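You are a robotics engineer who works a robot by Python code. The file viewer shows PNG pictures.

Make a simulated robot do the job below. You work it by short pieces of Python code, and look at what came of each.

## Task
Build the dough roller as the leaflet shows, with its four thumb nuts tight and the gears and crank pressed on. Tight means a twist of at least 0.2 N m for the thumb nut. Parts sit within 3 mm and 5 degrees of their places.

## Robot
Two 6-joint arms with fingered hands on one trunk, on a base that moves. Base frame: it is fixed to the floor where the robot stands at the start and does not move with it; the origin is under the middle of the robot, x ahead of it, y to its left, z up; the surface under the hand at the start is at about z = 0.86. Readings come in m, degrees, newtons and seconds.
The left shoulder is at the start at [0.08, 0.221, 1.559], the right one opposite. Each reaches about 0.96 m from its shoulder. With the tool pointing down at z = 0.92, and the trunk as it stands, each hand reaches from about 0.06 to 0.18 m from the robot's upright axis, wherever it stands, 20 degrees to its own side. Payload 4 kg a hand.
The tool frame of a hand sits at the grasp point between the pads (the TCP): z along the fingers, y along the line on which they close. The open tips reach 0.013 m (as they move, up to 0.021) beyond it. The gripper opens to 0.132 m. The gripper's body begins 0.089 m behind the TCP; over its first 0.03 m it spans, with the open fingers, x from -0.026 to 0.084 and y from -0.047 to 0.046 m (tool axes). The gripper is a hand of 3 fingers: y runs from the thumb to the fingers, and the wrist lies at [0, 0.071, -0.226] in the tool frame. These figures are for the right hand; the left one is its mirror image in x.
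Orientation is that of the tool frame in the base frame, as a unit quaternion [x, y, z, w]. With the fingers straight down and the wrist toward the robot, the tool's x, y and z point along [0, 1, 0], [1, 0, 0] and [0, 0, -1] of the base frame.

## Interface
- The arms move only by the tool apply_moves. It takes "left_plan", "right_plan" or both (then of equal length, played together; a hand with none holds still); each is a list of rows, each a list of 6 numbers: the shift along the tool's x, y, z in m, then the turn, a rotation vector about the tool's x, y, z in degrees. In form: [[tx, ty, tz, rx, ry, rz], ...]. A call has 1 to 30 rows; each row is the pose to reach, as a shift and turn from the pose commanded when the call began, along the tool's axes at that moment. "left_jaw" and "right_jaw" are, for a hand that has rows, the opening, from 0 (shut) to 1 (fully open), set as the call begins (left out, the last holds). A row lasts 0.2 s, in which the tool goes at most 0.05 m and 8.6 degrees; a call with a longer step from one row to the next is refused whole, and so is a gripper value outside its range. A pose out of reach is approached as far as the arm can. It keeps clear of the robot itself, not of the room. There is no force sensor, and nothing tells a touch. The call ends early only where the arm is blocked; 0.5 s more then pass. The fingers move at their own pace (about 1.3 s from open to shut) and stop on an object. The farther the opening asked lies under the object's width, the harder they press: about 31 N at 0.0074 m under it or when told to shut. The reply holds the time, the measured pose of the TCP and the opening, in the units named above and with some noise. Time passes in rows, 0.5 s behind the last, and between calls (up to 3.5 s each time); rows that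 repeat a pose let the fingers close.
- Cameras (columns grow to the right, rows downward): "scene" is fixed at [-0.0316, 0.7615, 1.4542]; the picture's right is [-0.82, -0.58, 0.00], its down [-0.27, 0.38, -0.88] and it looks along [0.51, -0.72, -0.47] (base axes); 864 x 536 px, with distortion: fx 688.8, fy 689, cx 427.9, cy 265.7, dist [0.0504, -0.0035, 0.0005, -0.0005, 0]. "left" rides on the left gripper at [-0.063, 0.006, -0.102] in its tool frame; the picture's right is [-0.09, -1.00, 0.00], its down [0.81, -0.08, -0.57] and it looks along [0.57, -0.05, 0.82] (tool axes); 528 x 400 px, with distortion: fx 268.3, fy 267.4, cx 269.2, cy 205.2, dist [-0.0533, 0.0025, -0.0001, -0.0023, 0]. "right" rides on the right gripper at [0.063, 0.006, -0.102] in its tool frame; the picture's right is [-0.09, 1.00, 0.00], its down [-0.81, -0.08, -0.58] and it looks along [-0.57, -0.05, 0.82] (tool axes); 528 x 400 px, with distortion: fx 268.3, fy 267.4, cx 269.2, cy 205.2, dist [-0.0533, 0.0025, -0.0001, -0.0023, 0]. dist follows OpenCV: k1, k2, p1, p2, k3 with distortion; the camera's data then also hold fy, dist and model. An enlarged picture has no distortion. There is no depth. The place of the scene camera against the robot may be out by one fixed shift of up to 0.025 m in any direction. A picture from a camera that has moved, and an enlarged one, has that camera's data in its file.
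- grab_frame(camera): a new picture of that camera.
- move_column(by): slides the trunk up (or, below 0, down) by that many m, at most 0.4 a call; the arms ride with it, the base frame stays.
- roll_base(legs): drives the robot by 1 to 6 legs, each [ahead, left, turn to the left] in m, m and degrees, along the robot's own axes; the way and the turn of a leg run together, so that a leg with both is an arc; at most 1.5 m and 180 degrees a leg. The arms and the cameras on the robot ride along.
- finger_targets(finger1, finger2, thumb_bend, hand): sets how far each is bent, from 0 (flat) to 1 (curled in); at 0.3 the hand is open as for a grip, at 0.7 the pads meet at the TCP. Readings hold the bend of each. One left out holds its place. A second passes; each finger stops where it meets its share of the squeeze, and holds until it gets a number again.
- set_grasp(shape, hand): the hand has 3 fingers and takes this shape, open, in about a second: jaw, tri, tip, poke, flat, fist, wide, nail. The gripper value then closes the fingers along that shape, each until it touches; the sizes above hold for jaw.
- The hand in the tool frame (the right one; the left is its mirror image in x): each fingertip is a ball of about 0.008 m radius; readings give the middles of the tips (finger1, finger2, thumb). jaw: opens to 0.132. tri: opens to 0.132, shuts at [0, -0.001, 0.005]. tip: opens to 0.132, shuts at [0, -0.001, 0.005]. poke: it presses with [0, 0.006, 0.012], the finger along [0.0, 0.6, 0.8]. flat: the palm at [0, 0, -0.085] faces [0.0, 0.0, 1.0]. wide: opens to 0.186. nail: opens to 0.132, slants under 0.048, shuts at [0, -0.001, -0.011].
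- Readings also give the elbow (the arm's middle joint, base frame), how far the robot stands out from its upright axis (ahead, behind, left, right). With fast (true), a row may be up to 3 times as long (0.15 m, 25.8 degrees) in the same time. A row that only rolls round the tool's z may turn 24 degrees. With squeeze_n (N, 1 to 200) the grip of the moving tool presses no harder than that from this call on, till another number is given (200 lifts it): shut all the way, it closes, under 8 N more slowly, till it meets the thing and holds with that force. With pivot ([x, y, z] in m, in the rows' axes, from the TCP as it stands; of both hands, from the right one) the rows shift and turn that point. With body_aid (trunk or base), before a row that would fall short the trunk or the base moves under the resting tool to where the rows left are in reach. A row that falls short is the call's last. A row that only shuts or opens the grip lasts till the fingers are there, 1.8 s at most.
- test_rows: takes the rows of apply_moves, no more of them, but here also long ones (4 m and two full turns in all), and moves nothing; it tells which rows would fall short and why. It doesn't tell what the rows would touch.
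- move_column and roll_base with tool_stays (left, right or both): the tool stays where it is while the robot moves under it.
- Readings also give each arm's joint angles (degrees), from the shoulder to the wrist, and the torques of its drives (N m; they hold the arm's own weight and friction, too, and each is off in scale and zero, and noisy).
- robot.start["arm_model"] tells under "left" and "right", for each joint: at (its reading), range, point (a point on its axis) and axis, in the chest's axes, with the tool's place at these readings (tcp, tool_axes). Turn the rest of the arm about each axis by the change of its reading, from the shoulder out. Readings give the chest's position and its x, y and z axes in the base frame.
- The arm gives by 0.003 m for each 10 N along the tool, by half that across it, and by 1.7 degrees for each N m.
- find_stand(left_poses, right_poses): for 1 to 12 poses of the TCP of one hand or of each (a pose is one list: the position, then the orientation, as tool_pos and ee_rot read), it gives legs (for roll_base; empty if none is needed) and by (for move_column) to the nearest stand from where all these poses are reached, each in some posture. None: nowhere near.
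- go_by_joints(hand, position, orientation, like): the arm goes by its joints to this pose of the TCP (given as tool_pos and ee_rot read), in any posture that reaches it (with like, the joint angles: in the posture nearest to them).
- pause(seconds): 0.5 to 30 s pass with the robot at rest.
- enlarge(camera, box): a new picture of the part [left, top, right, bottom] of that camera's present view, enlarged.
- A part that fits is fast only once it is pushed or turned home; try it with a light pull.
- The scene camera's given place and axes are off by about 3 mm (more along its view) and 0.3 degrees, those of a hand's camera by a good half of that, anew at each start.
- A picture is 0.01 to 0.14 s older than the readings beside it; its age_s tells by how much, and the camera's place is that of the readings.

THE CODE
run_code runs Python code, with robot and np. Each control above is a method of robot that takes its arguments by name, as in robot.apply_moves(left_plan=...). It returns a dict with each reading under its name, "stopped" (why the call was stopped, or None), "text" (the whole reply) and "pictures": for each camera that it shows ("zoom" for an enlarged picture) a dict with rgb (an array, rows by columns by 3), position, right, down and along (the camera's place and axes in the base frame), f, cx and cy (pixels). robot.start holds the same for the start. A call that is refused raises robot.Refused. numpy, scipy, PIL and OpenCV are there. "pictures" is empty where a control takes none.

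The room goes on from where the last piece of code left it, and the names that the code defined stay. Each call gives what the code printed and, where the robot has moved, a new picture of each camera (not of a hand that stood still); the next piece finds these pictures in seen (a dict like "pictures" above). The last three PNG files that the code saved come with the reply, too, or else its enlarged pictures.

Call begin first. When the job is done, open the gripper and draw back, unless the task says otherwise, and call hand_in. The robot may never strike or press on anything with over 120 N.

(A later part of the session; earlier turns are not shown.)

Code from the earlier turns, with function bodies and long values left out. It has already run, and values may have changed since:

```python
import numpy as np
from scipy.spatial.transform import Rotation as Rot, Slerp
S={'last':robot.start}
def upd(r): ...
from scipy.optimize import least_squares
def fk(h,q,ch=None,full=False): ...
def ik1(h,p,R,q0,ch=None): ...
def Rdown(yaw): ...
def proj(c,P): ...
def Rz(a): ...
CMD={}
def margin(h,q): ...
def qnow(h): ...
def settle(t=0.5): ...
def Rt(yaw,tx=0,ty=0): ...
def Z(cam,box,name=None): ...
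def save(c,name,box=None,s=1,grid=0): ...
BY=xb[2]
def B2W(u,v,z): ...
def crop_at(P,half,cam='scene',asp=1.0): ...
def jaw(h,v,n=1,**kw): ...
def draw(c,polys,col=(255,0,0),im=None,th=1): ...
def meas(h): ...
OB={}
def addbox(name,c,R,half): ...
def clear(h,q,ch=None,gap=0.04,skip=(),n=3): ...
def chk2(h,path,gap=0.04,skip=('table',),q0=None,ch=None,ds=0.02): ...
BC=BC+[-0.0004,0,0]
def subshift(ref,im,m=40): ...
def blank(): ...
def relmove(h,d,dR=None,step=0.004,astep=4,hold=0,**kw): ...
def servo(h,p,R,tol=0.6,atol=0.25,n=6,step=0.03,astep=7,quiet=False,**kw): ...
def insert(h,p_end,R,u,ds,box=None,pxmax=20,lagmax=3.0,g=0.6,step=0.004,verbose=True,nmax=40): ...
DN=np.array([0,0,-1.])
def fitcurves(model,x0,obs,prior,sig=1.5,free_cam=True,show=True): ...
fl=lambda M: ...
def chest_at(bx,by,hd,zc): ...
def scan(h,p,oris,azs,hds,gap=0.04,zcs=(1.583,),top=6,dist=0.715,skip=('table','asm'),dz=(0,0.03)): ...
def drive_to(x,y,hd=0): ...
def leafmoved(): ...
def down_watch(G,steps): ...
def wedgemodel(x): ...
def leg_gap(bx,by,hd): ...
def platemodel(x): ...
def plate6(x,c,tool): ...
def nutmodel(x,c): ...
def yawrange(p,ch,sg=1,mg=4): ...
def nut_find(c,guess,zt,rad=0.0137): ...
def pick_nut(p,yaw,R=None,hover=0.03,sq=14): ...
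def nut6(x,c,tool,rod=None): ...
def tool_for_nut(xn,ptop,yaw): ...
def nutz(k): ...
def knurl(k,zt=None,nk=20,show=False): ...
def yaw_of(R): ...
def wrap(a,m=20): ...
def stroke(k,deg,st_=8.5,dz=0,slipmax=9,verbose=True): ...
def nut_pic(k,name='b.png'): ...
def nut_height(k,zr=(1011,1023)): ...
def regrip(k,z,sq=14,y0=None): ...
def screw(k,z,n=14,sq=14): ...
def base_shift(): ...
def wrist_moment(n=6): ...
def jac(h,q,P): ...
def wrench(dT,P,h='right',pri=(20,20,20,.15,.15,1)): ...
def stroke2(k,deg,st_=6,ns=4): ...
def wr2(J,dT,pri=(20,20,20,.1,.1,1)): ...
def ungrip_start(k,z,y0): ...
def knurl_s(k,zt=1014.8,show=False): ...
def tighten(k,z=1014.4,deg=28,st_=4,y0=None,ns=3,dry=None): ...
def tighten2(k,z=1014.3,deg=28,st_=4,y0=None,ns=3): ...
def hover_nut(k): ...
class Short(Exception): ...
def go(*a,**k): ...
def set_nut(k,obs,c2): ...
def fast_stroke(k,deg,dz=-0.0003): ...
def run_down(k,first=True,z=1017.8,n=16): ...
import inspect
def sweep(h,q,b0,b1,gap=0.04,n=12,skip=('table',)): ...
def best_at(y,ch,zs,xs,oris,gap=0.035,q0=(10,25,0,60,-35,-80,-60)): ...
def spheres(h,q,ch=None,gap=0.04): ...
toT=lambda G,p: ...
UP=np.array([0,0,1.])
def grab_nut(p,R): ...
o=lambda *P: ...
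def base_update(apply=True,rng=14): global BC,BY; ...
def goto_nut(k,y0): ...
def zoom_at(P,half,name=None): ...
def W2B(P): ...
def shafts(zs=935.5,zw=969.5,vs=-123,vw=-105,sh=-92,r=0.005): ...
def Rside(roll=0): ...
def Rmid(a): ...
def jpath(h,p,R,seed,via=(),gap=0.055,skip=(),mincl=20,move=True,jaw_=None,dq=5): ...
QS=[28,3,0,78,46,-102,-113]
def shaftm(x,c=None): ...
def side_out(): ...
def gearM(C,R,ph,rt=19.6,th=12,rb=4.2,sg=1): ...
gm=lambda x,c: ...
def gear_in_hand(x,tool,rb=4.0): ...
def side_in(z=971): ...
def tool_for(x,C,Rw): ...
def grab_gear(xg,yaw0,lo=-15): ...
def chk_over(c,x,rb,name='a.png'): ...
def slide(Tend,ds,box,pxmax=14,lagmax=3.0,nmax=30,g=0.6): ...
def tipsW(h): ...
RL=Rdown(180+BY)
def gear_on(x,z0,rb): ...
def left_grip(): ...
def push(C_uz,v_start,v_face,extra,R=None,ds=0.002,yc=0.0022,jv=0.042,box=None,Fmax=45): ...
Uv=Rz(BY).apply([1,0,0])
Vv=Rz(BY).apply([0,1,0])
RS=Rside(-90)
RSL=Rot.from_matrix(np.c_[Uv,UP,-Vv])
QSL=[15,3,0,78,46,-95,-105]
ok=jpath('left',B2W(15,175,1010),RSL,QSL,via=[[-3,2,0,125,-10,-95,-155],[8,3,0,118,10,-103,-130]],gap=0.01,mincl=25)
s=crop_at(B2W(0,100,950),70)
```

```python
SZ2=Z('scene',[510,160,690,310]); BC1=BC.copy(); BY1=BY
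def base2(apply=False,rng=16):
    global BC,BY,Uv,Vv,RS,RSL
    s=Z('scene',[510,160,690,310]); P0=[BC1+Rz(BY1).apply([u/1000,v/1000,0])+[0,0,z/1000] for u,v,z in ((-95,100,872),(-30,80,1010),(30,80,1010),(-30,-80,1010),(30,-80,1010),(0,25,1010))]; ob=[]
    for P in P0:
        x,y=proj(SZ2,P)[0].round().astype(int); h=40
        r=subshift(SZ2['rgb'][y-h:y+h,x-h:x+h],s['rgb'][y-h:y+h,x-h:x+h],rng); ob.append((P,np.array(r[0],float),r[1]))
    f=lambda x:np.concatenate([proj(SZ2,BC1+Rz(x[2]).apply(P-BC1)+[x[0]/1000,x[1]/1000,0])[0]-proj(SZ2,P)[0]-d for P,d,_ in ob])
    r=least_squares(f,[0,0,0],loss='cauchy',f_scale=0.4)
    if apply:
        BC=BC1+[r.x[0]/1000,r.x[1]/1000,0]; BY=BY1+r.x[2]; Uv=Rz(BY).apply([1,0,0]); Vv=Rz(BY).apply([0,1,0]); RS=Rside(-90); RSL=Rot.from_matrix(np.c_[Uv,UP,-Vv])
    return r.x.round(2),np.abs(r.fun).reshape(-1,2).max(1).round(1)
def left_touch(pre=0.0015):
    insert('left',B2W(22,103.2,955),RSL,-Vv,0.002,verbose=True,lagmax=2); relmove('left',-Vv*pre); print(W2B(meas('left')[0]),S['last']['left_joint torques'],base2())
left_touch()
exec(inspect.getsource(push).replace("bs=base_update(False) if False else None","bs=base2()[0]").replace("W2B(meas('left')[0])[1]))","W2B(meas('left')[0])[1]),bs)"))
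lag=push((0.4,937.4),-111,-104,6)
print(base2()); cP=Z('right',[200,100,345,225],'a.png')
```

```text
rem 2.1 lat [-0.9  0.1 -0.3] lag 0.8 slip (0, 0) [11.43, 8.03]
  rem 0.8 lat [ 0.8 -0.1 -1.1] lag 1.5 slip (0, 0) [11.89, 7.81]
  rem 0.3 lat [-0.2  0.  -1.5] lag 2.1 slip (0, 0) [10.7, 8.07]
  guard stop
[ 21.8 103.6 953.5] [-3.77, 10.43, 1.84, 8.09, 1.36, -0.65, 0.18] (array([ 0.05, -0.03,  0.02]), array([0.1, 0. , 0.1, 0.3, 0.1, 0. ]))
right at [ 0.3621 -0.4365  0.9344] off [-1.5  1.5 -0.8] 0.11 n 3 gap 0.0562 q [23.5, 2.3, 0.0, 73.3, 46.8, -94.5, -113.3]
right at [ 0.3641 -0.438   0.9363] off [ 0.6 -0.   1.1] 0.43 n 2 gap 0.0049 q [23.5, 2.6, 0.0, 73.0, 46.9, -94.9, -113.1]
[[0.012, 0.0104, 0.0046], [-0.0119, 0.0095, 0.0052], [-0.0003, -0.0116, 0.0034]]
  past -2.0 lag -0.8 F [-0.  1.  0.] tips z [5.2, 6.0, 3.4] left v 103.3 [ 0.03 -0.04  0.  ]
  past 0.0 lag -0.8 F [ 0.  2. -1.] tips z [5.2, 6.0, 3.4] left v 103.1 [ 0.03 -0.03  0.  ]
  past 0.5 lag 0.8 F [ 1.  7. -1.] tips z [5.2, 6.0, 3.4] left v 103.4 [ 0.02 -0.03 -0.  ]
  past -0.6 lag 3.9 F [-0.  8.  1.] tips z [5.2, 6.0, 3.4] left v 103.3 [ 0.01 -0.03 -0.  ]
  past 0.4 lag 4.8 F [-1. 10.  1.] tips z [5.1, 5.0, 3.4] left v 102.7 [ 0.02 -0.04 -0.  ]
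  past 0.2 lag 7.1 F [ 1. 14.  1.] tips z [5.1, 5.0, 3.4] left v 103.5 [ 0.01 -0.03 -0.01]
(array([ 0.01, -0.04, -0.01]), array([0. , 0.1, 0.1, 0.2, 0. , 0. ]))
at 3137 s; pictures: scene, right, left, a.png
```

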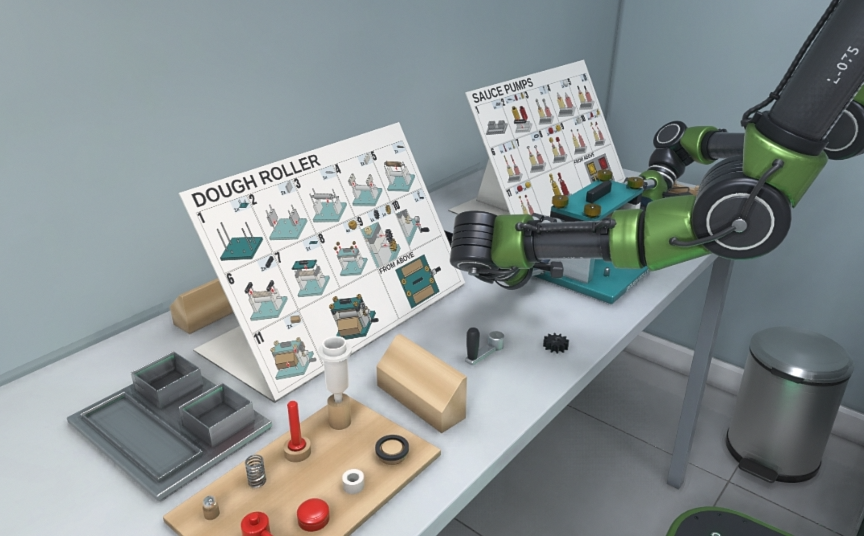

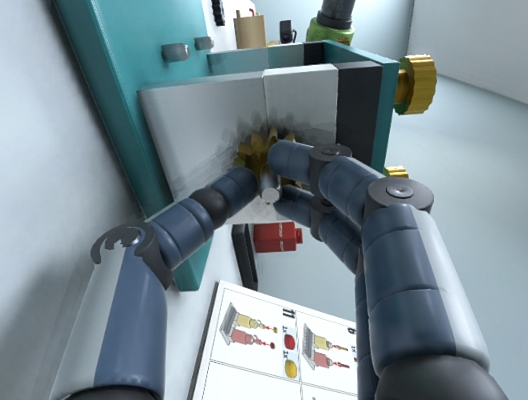

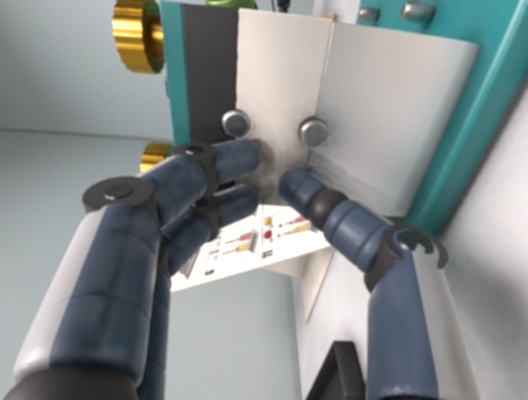

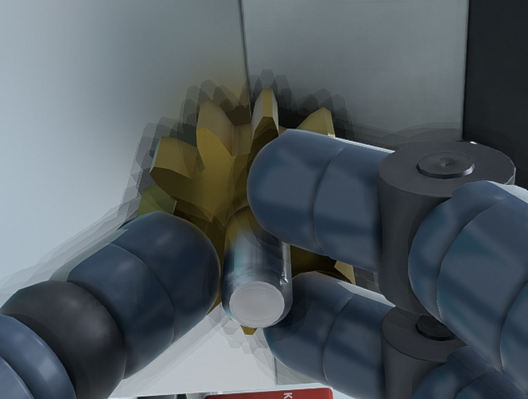

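```python
def rel_track(ref,im,boxes,m=18):
    return [subshift(ref[t:b,l:r],im[t:b,l:r],m)[0].round(1) for l,t,r,b in boxes]
PB=[(130,70,300,215),(205,255,310,350)]; ZB=[200,100,345,225]
T0=np.array(S['last']['right_joint torques']); ref=cP['rgb']; p0=meas('right')[0]
for i in range(5):
    relmove('right',Vv*0.002); pm=meas('right')[0]; F=Rz(-BY).apply(wr2(jac('right',qnow('right'),pm),wrist_moment(2)-T0)[:3]); im=Z('right',ZB)['rgb']
    print('adv %.1f'%((pm-p0)@Vv*1000),'dF',F.round(0),'gear,tip',rel_track(ref,im,PB),[round(t[2]*1000,1) for t in S['last']['right_fingertips']],'left',W2B(meas('left')[0])[1],base2()[0])
save(im,'a.png')
```

```text
adv 0.1 dF [0. 5. 0.] gear,tip [array([ 2.2, -0.1], dtype=float32), array([ 1.9, -0.1], dtype=float32)] [4.8, 5.0, 3.8] left 103.9 [ 0.01 -0.03 -0.01]
adv -0.7 dF [-0. 10. -1.] gear,tip [array([1.1, 0.4], dtype=float32), array([1.6, 0.6], dtype=float32)] [4.8, 5.0, 4.0] left 103.5 [ 0.02 -0.03  0.  ]
adv 0.0 dF [ 2. 15.  0.] gear,tip [array([-1.9,  0.1], dtype=float32), array([-1.9,  0. ], dtype=float32)] [4.4, 4.7, 4.3] left 103.3 [ 0.01 -0.03 -0.  ]
adv 0.2 dF [ 2. 17.  1.] gear,tip [array([ 0.6, -0.2], dtype=float32), array([ 1.1, -0.4], dtype=float32)] [4.0, 4.7, 4.3] left 103.4 [ 0.02 -0.03 -0.01]
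adv 0.0 dF [ 5. 24. -2.] gear,tip [array([-4.9,  0.6], dtype=float32), array([-4. ,  0.4], dtype=float32)] [4.4, 5.0, 4.3] left 103.7 [ 0.02 -0.03 -0.01]
at 3145 s; pictures: scene, right, left, a.png
```

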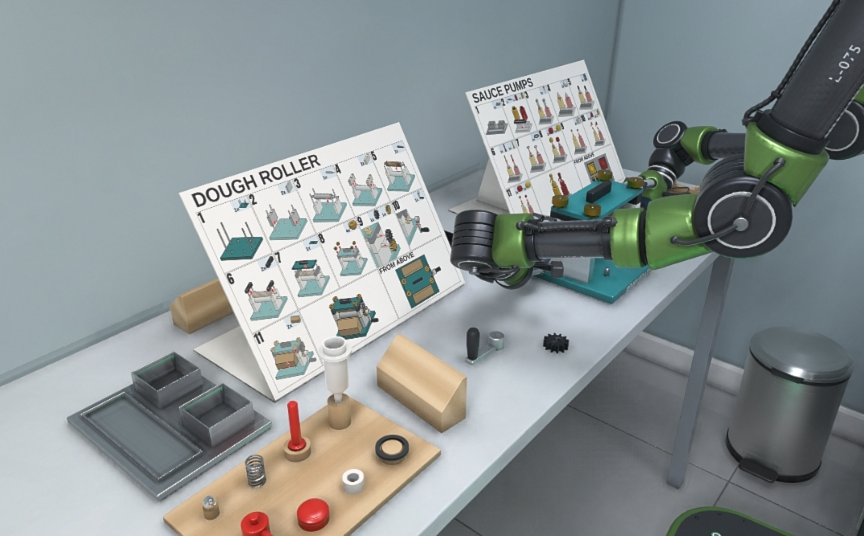

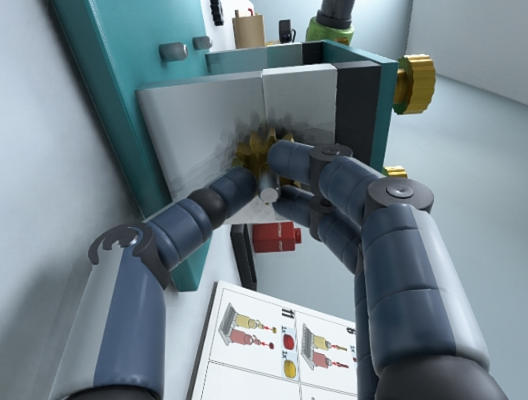

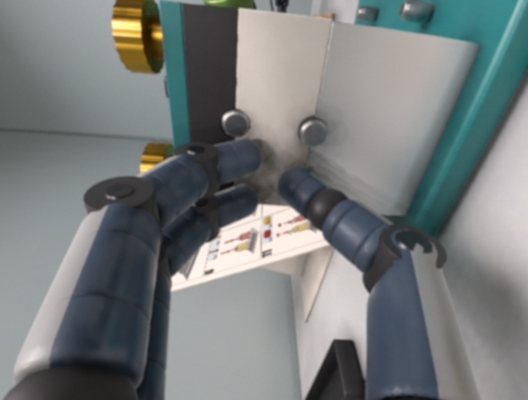

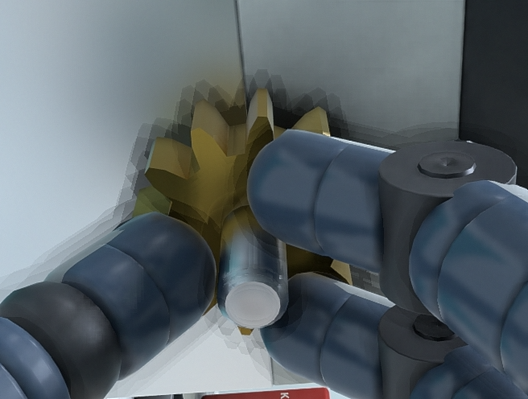

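```python
relmove('right',-Vv*0.021,step=0.005); print(W2B(meas('right')[0])); jaw('right',0.42,n=2); settle()
servo('right',B2W(0.4,-112.5,937.4)-RS.apply([0,0.0015,0]),RS,n=3)
cB5=Z('right',[200,100,345,225],'a.png'); print(base2())
```

```text
[   1.7 -120.6  935.9]
right at [ 0.3639 -0.4261  0.9354] off [-0.6 -0.1 -0.5] 0.34 n 3 gap 0.055 q [21.7, 2.0, 0.0, 73.8, 47.2, -93.8, -112.1]
(array([ 0.05, -0.04,  0.01]), array([0.1, 0.1, 0.1, 0.2, 0.1, 0. ]))
at 3151 s; pictures: scene, right, left, a.png
```

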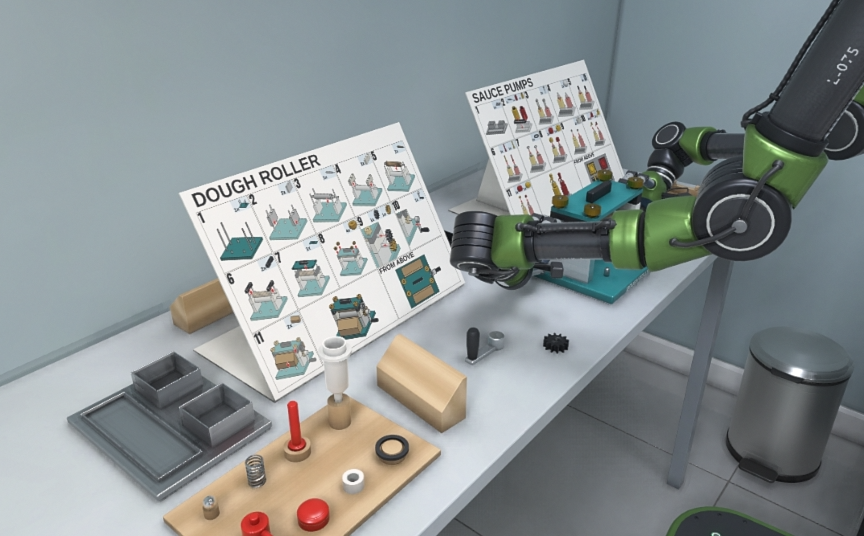

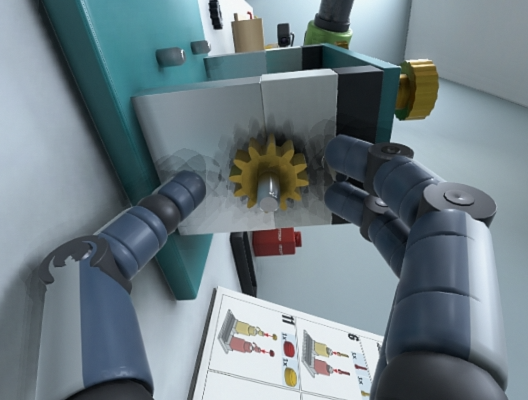

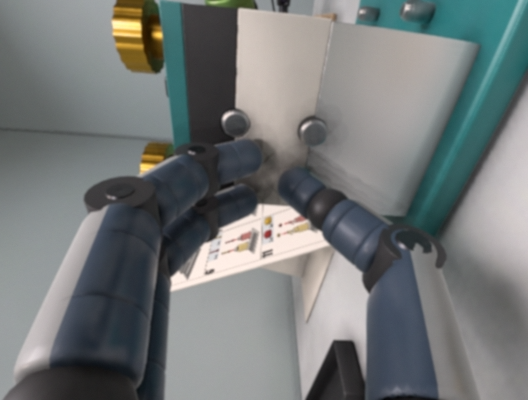

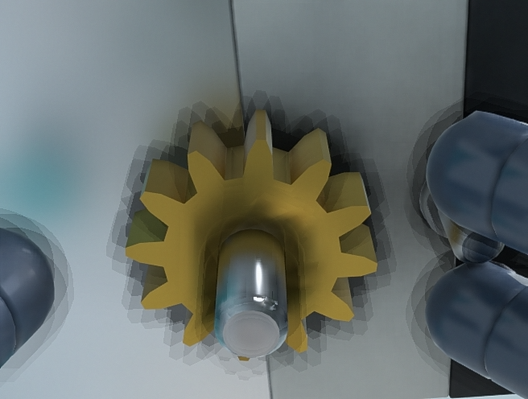

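```python
def pull_test(z,v_tcp,R=None,jo=0.31,boxes=None,yc=0.0015,d=0.0035):
    R=R or RS; jaw('right',jo,n=2); servo('right',B2W(0.4,v_tcp,z)-R.apply([0,yc,0]),R,n=3,step=0.003)
    jaw('right',0,squeeze_n=10); settle(); print('gap',S['last']['right_finger_gap'],S['last']['right_fingertips'])
    ref=Z('right',ZB)['rgb']; T0=wrist_moment(2); p0=meas('right')[0]; ims=[ref]
    for i in range(2):
        relmove('right',-Vv*d*0.8); pm=meas('right')[0]; F=Rz(-BY).apply(wr2(jac('right',qnow('right'),pm),wrist_moment(2)-T0)[:3]); im=Z('right',ZB)['rgb']; ims.append(im)
        print('adv %.1f'%((pm-p0)@Vv*1000),'dF',F.round(0),'gear,tip',rel_track(ref,im,boxes or PB,30),base2()[0])
    relmove('right',Vv*d*1.6); jaw('right',jo,n=2); settle(); save(np.hstack([ims[0],ims[-1]]),'a.png')
PB=[(150,90,320,230),(195,290,310,395)]
pull_test(937.4,-105.5)
```

```text
right at [ 0.3652 -0.419   0.9359] off [ 0.1  0.  -0. ] 0.13 n 2 gap 0.0401 q [20.7, 1.5, 0.0, 74.6, 47.5, -92.9, -110.9]
gap 0.0286 [[0.0116, 0.0233, 0.0045], [-0.0123, 0.0232, 0.0051], [0.0003, -0.0225, 0.004]]
adv -1.4 dF [ 0. -3.  1.] gear,tip [array([-1. , -1.2], dtype=float32), array([-1.6, -1.3], dtype=float32)] [ 0.   -0.07 -0.02]
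adv -2.7 dF [-1. -6.  1.] gear,tip [array([-0.5, -4.3], dtype=float32), array([-1.8, -6.1], dtype=float32)] [ 0.02 -0.07 -0.01]
at 3163 s; pictures: scene, right, left, a.png
```

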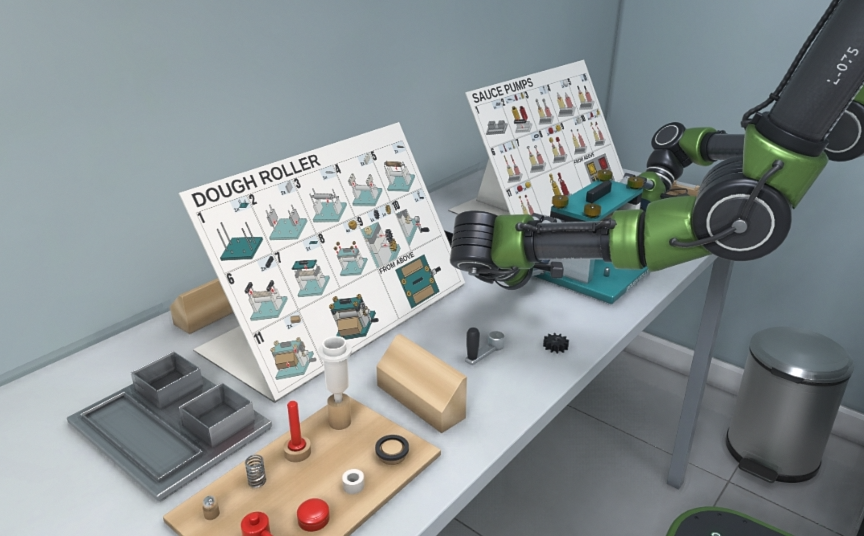

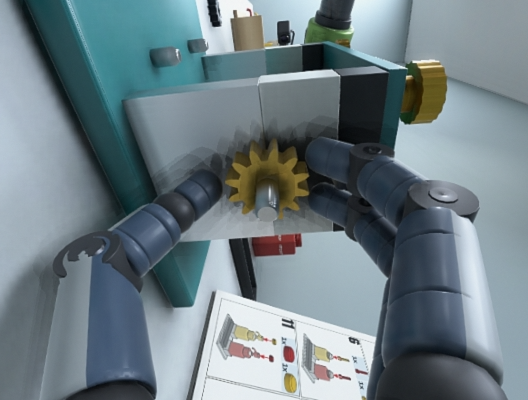

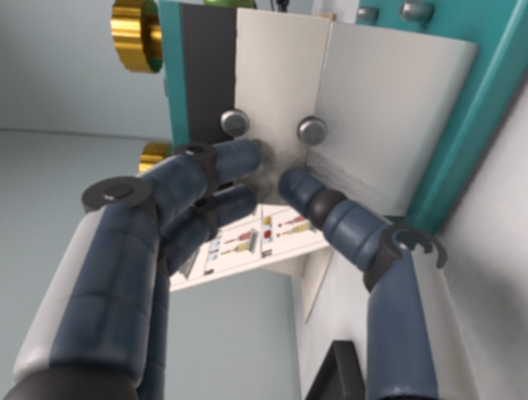

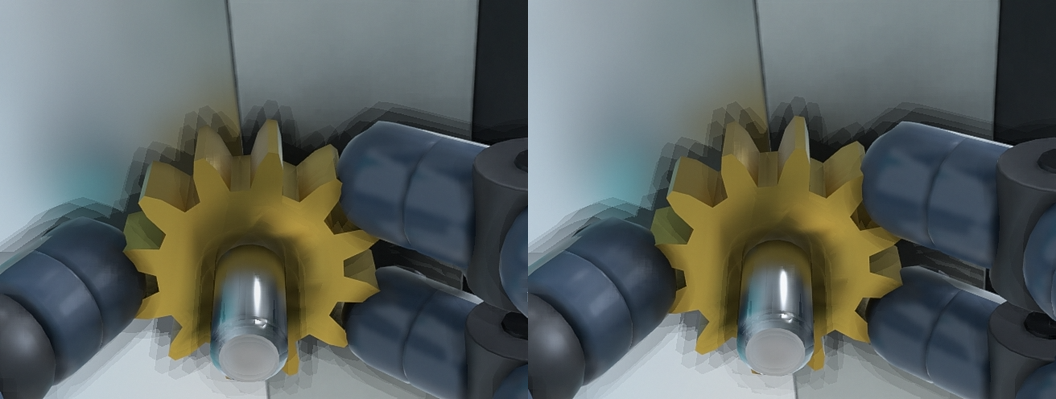

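```python
def left_out():
    CMD['left']=meas('left'); go('left',[(B2W(22,135,962),RSL),(B2W(15,175,1010),RSL)],step=0.02,quiet=True)
    P,Q=fk('left',np.array([45,45,0,120,5,-100,-100.]))
    return jpath('left',P,Rot.from_matrix(Q),[45,45,0,120,5,-100,-100],via=[[25,12,0,105,25,-103,-115]],gap=0.01,mincl=25)
def left_in():
    assert jpath('left',B2W(15,175,1010),RSL,QSL,via=[[25,12,0,105,25,-103,-115]],gap=0.01,mincl=25,jaw_=0.06)
    pa=[(B2W(22,135,962),RSL),(B2W(22,109,955),RSL)]; go('left',pa,step=0.02,quiet=True); servo('left',*pa[-1],n=2); left_touch()
CMD['right']=meas('right'); relmove('right',-Vv*0.036,step=0.008)
cB6=Z('right',[200,90,345,215],'a.png')
print(left_out(), meas('left')[0])
CMD['right']=meas('right'); go('right',(B2W(0,-150,975),RS),step=0.015)
assert side_out()
R=Rdown(169); pB=np.array([0.3134,-0.0483,0.8717])
pa=[(np.array([0.34,-0.2,1.07]),Rdown(170)),(pB+[0,0,0.15],R),(pB+[0,0,0.045],R)]
e,cl,q=chk2('right',pa,gap=0.05); assert e<0.5 and cl>15
go('right',pa,step=0.03,jaw=0.4); servo('right',*pa[-1],n=2)
cG=zoom_at(pB,55,'b.png'); sG=crop_at(pB,30); save(sG,'c.png')
```

```text
q1 [  45.   45.    0.  120.    5. -100. -100.] margin 9 clear (77, 'asm', 'tip') range [ 0.41 -0.13  1.02] [0.53 0.27 1.48] 15
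True [0.4974 0.2765 1.4792]
right at [ 0.3605 -0.4612  0.9765] err mm [-0.6  2.1  1.5] deg [-0.1 -0.2  0.2] gap 0.0412 q [27.0, 1.7, 0.0, 81.2, 46.5, -102.1, -110.7]
right at [ 0.3572 -0.5186  1.0123] err mm [ 0.6 -0.5  2.3] deg [-0.   0.1  0.1] gap 0.0412 q [35.1, 3.1, 0.0, 85.6, 48.3, -106.2, -118.5]
q1 [ -14.   -2.    0.  131.  -21.  -94. -154.] margin 9 clear (55, 'asm', 'tip') range [ 0.36 -0.51  1.01] [ 0.37 -0.46  1.09] 17
   [ 0.34 -0.2   1.07] q [ -50.   12.    0.  111.  -34.  -98. -133.] err 0.0 margin 16 clear (40, 'asm', 'tip')
   [ 0.313 -0.048  1.022] q [ -63.   26.    0.   81.  -38.  -93. -114.] err 0.0 margin 17 clear (43, 'asm', 'tip')
   [ 0.313 -0.048  0.917] q [ -63.   25.    0.   65.  -39.  -80. -103.] err 0.0 margin 24 clear (33, 'black', 'tip')
right at [ 0.3133 -0.0461  0.9175] err mm [-0.1  2.2  0.8] deg [-0.2 -0.1  0.1] gap 0.0524 q [-63.2, 25.2, 0.0, 65.6, -39.0, -80.2, -102.9]
right at [ 0.3131 -0.0499  0.9172] off [-0.3 -1.6  0.5] 0.23 n 2 gap 0.0524 q [-63.0, 24.7, 0.0, 66.3, -38.9, -80.5, -103.2]
at 3185 s; pictures: scene, right, left, a.png, b.png, c.png
```

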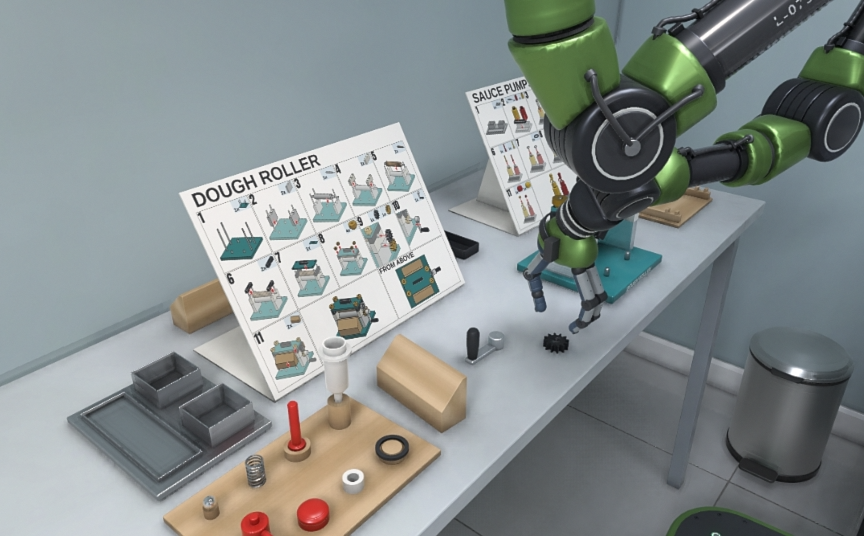

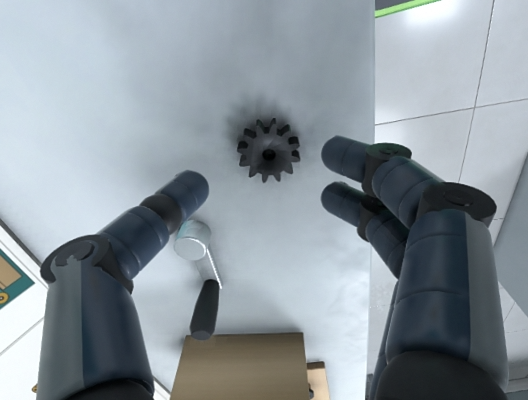

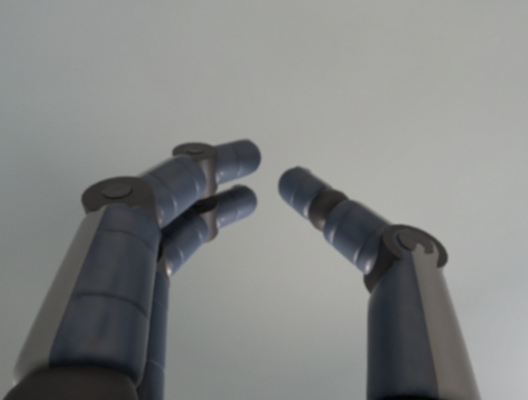

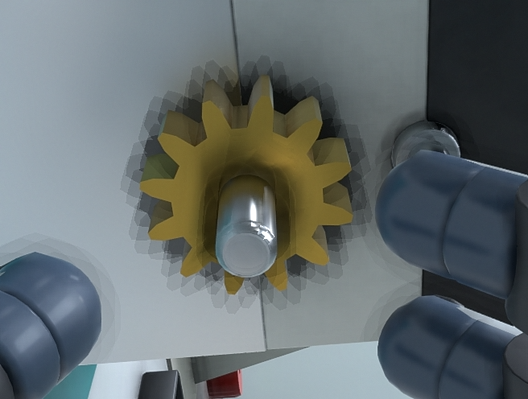

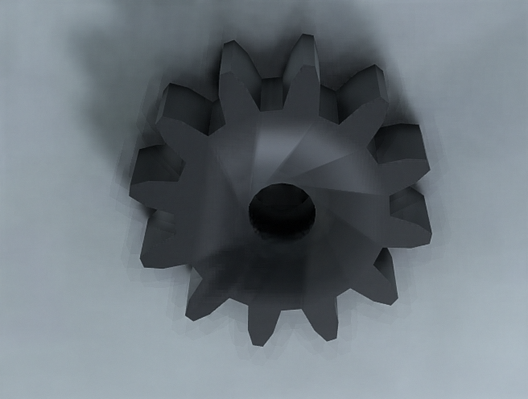

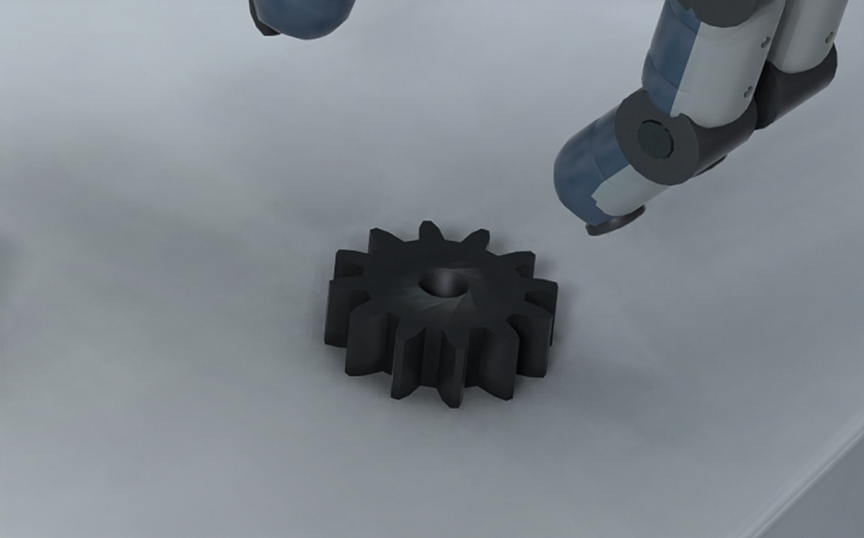

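```python
tips=[(264,97),(318,120),(349,166),(352,219),(326,262),(283,289),(232,294),(184,274),(151,235),(141,184),(160,135),(207,101)]
obs=[(cB6,'t%d'%k,p) for k,p in enumerate(tips)]+[(cB6,'b0',(265,76)),(cB6,'b1',(313,98)),(cB6,'b2',(342,139)),(cB6,'b11',(210,80)),(cB6,'b10',(171,112)),(cB6,'tip',(244,254))]
xo=fitcurves(lambda x,c:gear_on(x,937.5,5),[0.4,-105,0,12,-123.5],obs,[0.4,8,1.5,15,3]); print('protrusion',xo[1]-xo[4])
tips=[(309,66),(384,100),(429,166),(430,238),(395,303),(331,340),(257,346),(189,319),(142,264),(130,191),(157,122),(226,73)]
obs=[(cG,'t%d'%k,p) for k,p in enumerate(tips)]+[(cG,'b0',(307,35)),(cG,'b1',(379,67)),(cG,'b11',(229,42)),(cG,'b10',(167,86)),(sG,'c',(443,283))]
R=Rdown(169); xg=fitcurves(gm,[313,-48,15,18.92,12,4],obs,[5,5,15,0.2,0.3,0.2])
d=(xg[2]-15+15)%30-15; Rg=Rt(169-d,-2,0); tg=np.array([xg[0],xg[1],874.0])/1000-Rg.apply([0,0.0015,0])
servo('right',tg+[0,0,0.022],Rg,n=3,jaw=0.31)
insert('right',tg+[0,0,0.004],Rg,DN,0.006,verbose=False,lagmax=4,step=0.005); insert('right',tg,Rg,DN,0.0015,verbose=True,lagmax=2.5); print((meas('right')[0]-tg)*1000)
c=Z('right',[190,110,350,230],'a.png'); s=crop_at(pB,35); save(s,'b.png')
```

```text
fit [   0.48 -102.62   -0.32   14.65 -122.7 ] 
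 sd [0.31 0.65 0.44 0.21 0.75] rms px 1.12 max 4.2 [[-0.1, -0.0, 0.0]]
protrusion 20.07145101019205
fit [311.9  -46.37  14.79  18.98  12.1    4.  ] 
 sd [0.4  0.46 0.15 0.08 0.21 0.2 ] rms px 0.65 max 1.7 [[-0.1, -0.1, -0.1], [0.4, 0.3, -0.3]]
right at [ 0.313  -0.0454  0.8952] off [-0.4  1.3 -0.8] 0.39 n 3 gap 0.0419 q [-62.2, 25.9, 0.0, 61.2, -37.0, -77.0, -101.5]
  rem 3.0 lat [ 0.3 -0.1  0. ] lag 0.2 slip (0, 0) [16.25, 6.95]
  rem 1.2 lat [ 0.9 -0.3  0. ] lag -0.1 slip (0, 0) [15.35, 6.18]
  rem 1.9 lat [ 0.1 -0.1  0. ] lag 2.0 slip (0, 0) [14.54, 5.22]
  rem 1.1 lat [ 0.9 -1.1  0. ] lag 2.8 slip (0, 0) [12.3, 3.48]
  guard stop
[ 0.9164 -1.1099  1.1385]
at 3192 s; pictures: scene, right, a.png, b.png
```

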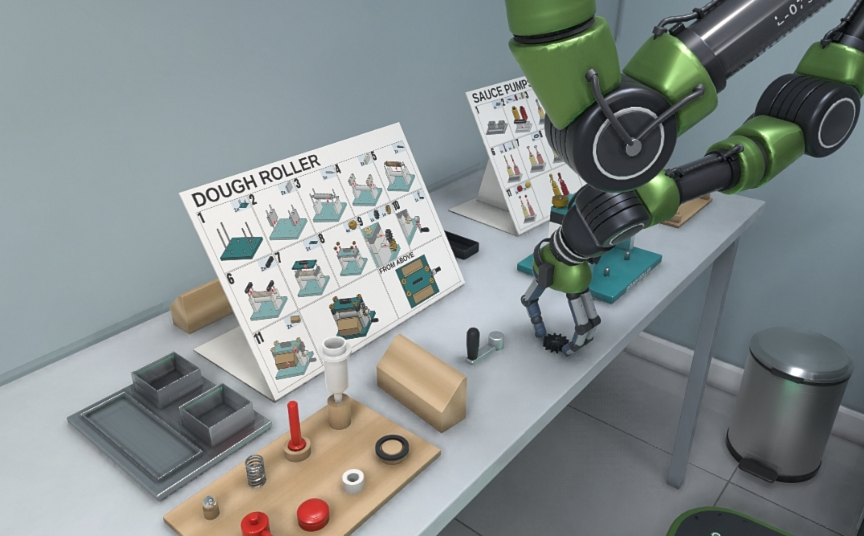

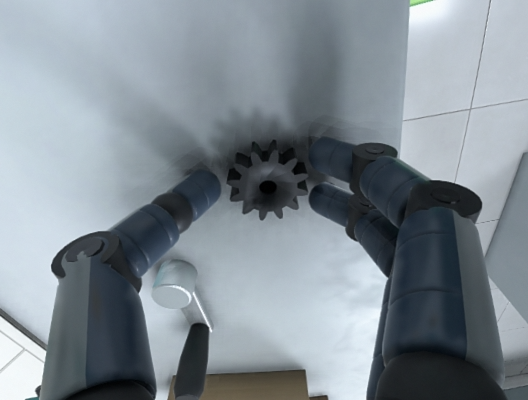

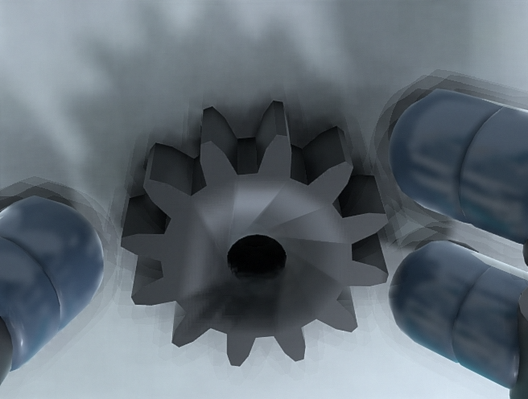

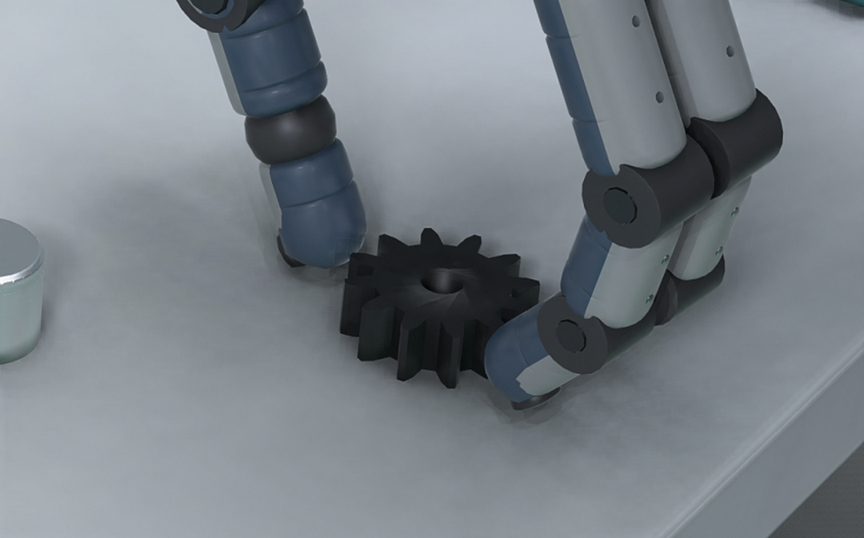

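```python
CMD['right']=meas('right'); relmove('right',[0,0,0.0025]); print(meas('right')[0],S['last']['right_joint torques'])
for b in [None,chest_at(-0.082,-0.293,0,1.40),chest_at(-0.082,-0.293,0,1.33),chest_at(-0.082,-0.2,0,1.40)]:
    q=np.array(QS,float); print('--')
    for de in (0,-15,-30,-45,-60,-75):
        q,e=ik1('right',B2W(0,-112,970.8),RS*Rz(de),q,b); q2,e2=ik1('right',B2W(0,-140,970.8),RS*Rz(de),q,b)
        print(de,q.round(0),round(e,1),round(margin('right',q)),round(margin('right',q2)),round(e2,1),clear('right',q2,b,0.03,('asm','shaft','plate'),1))
blank()
```

```text
[ 0.3144 -0.0478  0.8751] [1.05, 12.46, -2.03, 4.52, 0.5, 0.39, -0.09]
--
0 [  21.    1.    0.   81.   48.  -98. -107.] 0.0 17 15 0.0 [(45, 'cradle', 'palm')]
-15 [  22.   -2.    0.   84.   51.  -89. -119.] 0.0 26 23 0.0 [(45, 'cradle', 'palm')]
-30 [  23.   -4.    0.   85.   57.  -81. -132.] 0.0 34 30 0.0 [(38, 'cradle', 'cam')]
-45 [  24.   -6.    0.   84.   65.  -75. -148.] 0.0 24 22 0.0 [(25, 'cradle', 'cam')]
-60 [  25.   -6.    0.   83.   75.  -71. -165.] 0.0 7 6 0.0 [(17, 'cradle', 'cam')]
-75 [  24.   -8.    0.   86.   78.  -68. -172.] 22.8 0 0 24.9 [(23, 'cradle', 'cam')]
--
0 [  22.   -1.    0.  100.   51. -109.  -94.] 0.0 6 3 0.0 [(45, 'cradle', 'palm')]
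-15 [  22.   -4.    0.  103.   52. -100. -106.] 0.0 15 12 0.0 [(45, 'cradle', 'palm')]
-30 [  23.   -6.    0.  104.   56.  -91. -118.] 0.0 24 20 0.0 [(38, 'cradle', 'cam')]
-45 [  24.   -8.    0.  104.   62.  -83. -132.] 0.0 32 28 0.0 [(25, 'cradle', 'cam')]
-60 [  25.  -10.    0.  103.   70.  -76. -148.] 0.0 24 23 0.0 [(17, 'cradle', 'cam')]
-75 [  25.  -11.    0.  101.   80.  -72. -165.] 0.0 7 7 0.0 [(12, 'cradle', 'cam')]
--
0 [  22.    0.    0.  110.   55. -115.  -84.] 3.0 0 0 12.1 [(39, 'cradle', 'palm')]
-15 [  22.   -2.    0.  113.   55. -107.  -96.] 0.0 8 5 0.0 [(45, 'cradle', 'palm')]
-30 [  23.   -5.    0.  114.   57.  -98. -108.] 0.0 17 14 0.0 [(38, 'cradle', 'cam')]
-45 [  24.   -7.    0.  115.   61.  -89. -122.] 0.0 26 23 0.0 [(25, 'cradle', 'cam')]
-60 [  25.   -9.    0.  114.   67.  -81. -137.] 0.0 33 30 0.0 [(17, 'cradle', 'cam')]
-75 [  25.  -11.    0.  113.   76.  -74. -153.] 0.0 19 18 0.0 [(12, 'cradle', 'cam')]
--
0 [  34.    5.    0.   93.   50. -115. -103.] 8.0 0 0 15.7 [(38, 'cradle', 'palm')]
-15 [  35.    3.    0.   95.   52. -109. -114.] 0.0 6 3 0.0 [(45, 'cradle', 'palm')]
-30 [  36.    1.    0.   97.   57. -101. -126.] 0.0 14 11 0.0 [(38, 'cradle', 'cam')]
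-45 [  37.   -1.    0.   97.   63.  -94. -138.] 0.0 21 18 0.0 [(25, 'cradle', 'cam')]
-60 [  38.   -2.    0.   96.   71.  -89. -152.] 0.0 20 19 0.0 [(17, 'cradle', 'cam')]
-75 [  39.   -3.    0.   94.   80.  -85. -167.] 0.0 5 4 0.0 [(12, 'cradle', 'cam')]
at 3192 s; pictures: scene, z.png
```

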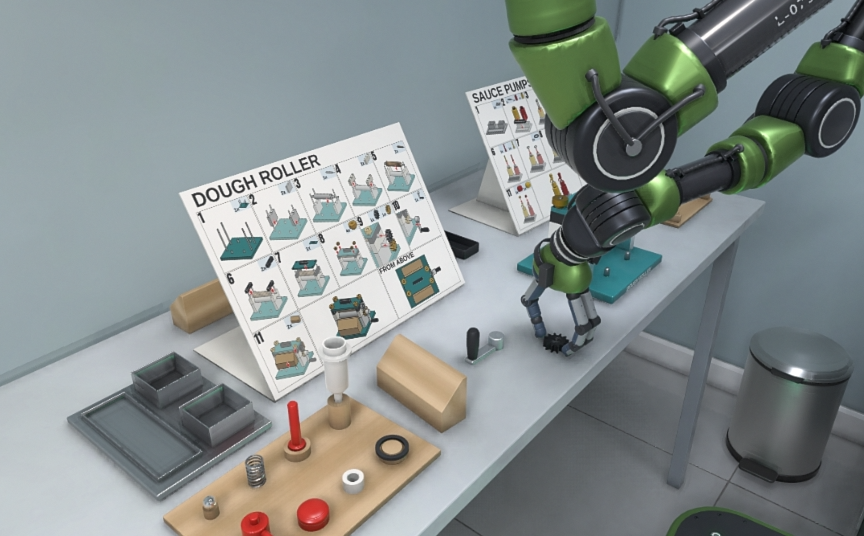

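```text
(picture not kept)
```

```python
print('gap',jaw('right',0,squeeze_n=13)); settle(); GRB=meas('right'); print(GRB[0],S['last']['right_fingertips']); CMD['right']=GRB
relmove('right',[0,0,0.03],step=0.006); print(S['last']['right_finger_gap'],S['last']['right_fingertips']); OB.pop('black',None)
cB1=Z('right',[205,125,335,235],'a.png'); sB1=crop_at(meas('right')[0]+[0,0,-0.005],30); save(sB1,'b.png')
```

```text
gap 0.0302
[ 0.3128 -0.0471  0.8745] [[0.0118, 0.0196, 0.0051], [-0.0112, 0.0209, 0.0039], [0.0, -0.0241, 0.003]]
0.0305 [[0.0118, 0.0196, 0.0051], [-0.0112, 0.0209, 0.0039], [0.0007, -0.0236, 0.0023]]
at 3196 s; pictures: scene, right, a.png, b.png
```

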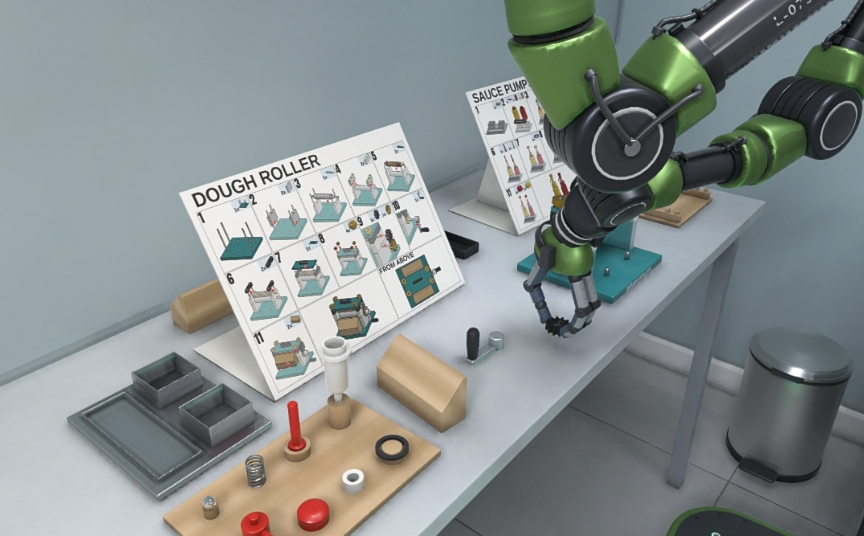

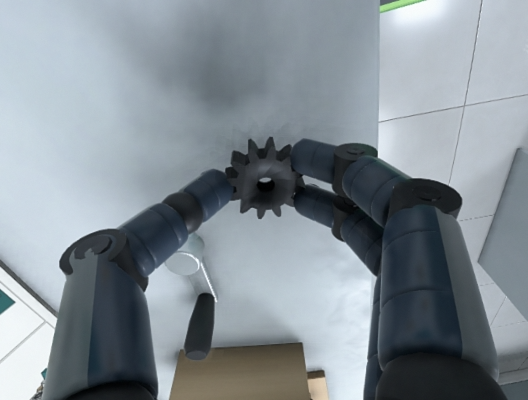

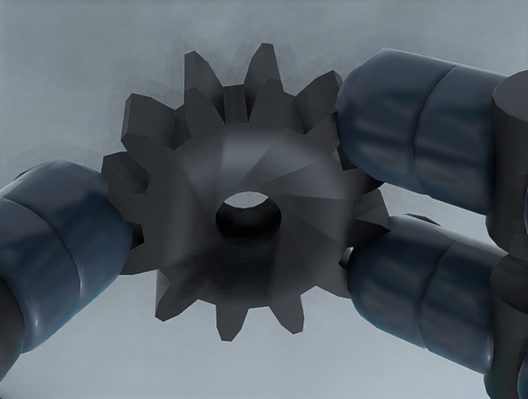

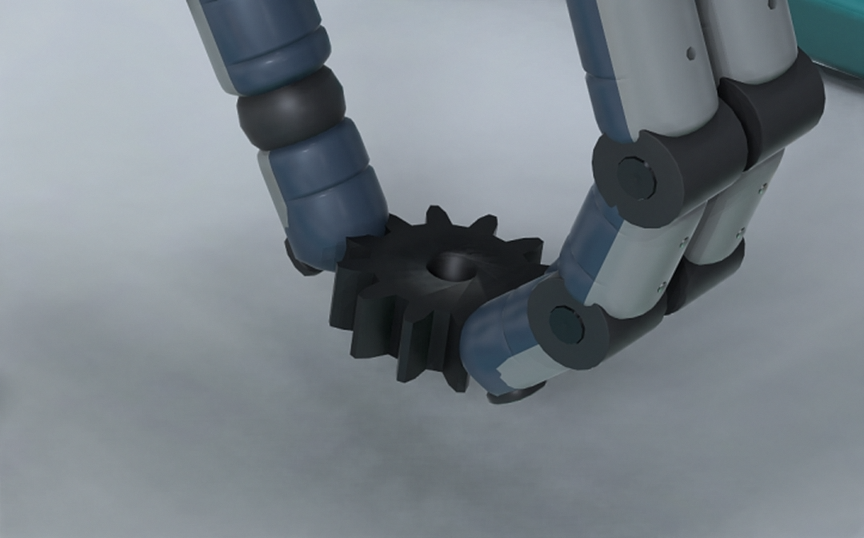

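```python
obs=[(cB1,'t0',(275,79)),(cB1,'t5',(297,331)),(cB1,'t6',(227,340)),(cB1,'t7',(161,319)),(cB1,'t10',(127,140)),(cB1,'t11',(191,90)),
 (cB1,'b0',(267,44)),(cB1,'b11',(191,53)),(cB1,'b10',(131,96)),(cB1,'b9',(105,159)),(cB1,'bore',(216,216),(281,216),(248,245)),
 (sB1,'c',(452,265)),(sB1,'tips',(435,206),(492,215),(540,240),(339,263),(361,292),(409,319)),(sB1,'lows',(331,323),(353,356),(401,381),(461,391))]
xB=fitcurves(lambda x,c:gear_in_hand(x,cB1['tool']),[0,0,2,2,0,15],obs,[3,3,3,6,6,8])
side_in()
CMD['right']=meas('right'); go('right',(B2W(0,-195,1015),RS*Rz(-40)),step=0.02)
r=upd(robot.move_column(by=-0.135,tool_stays='right')); CMD.clear(); print(r['stopped'],r['chest position'],W2B(meas('right')[0]),qnow('right'),S['last']['right_fingertips'])
P,Q=fk('left',np.array([35,90,0,106,6,-100,-60.])); jpath('left',P,Rot.from_matrix(Q),[35,90,0,106,6,-100,-60],gap=0.01)
cB2=Z('right',[200,110,345,235],'a.png'); sB2=crop_at(meas('right')[0],30); save(sB2,'b.png')
```

```text
fit [ 0.8   1.03  3.74  4.   -0.85 14.74] 
 sd [0.44 0.41 0.5  0.47 0.34 0.24] rms px 1.12 max 3.7 [[-0.1, -0.2, 0.2], [0.5, 0.6, -0.5]]
   [ 0.313 -0.048  1.03 ] q [ -62.   27.    0.   82.  -36.  -95. -115.] err 0.0 margin 20 clear (46, 'crank', 'fing')
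   [ 0.34  -0.2    1.075] q [ -50.   12.    0.  111.  -34.  -99. -133.] err 0.0 margin 16 clear (46, 'asm', 'tip')
   [ 0.37  -0.46   1.085] q [ -14.   -2.    0.  131.  -21.  -94. -154.] err 0.0 margin 16 clear (45, 'asm', 'tip')
right at [ 0.3698 -0.4585  1.0838] err mm [-0.2  1.5 -1.2] deg [0.2 0.1 0.2] gap 0.0297 q [-14.2, -2.3, 0.0, 131.4, -20.8, -94.0, -154.0]
q1 [  35.    4.    0.   84.   48. -105. -119.] margin 10 clear (57, 'asm', 'tip') range [ 0.36 -0.52  1.01] [ 0.37 -0.46  1.07] 17
right at [ 0.3566 -0.5076  1.0149] err mm [-0.9  0.6 -0.1] deg [ 0.2  0.1 -0.1] gap 0.0297 q [36.4, -2.0, 0.0, 89.1, 60.5, -91.6, -141.8]
None [-0.0782, -0.2909, 1.3682] [  -2.3 -196.4 1015.9] [  36.6   -1.4    0.   110.9   62.9 -102.5 -121.9] [[0.0118, 0.0194, 0.0043], [-0.012, 0.0197, 0.004], [-0.0003, -0.0223, 0.0045]]
q1 [  35.   90.    0.  106.    6. -100.  -60.] margin 14 clear (179, 'wedge1', 'elbow') range [0.48 0.14 1.39] [0.53 0.27 1.81] 11
at 3215 s; pictures: scene, right, left, a.png, b.png
```

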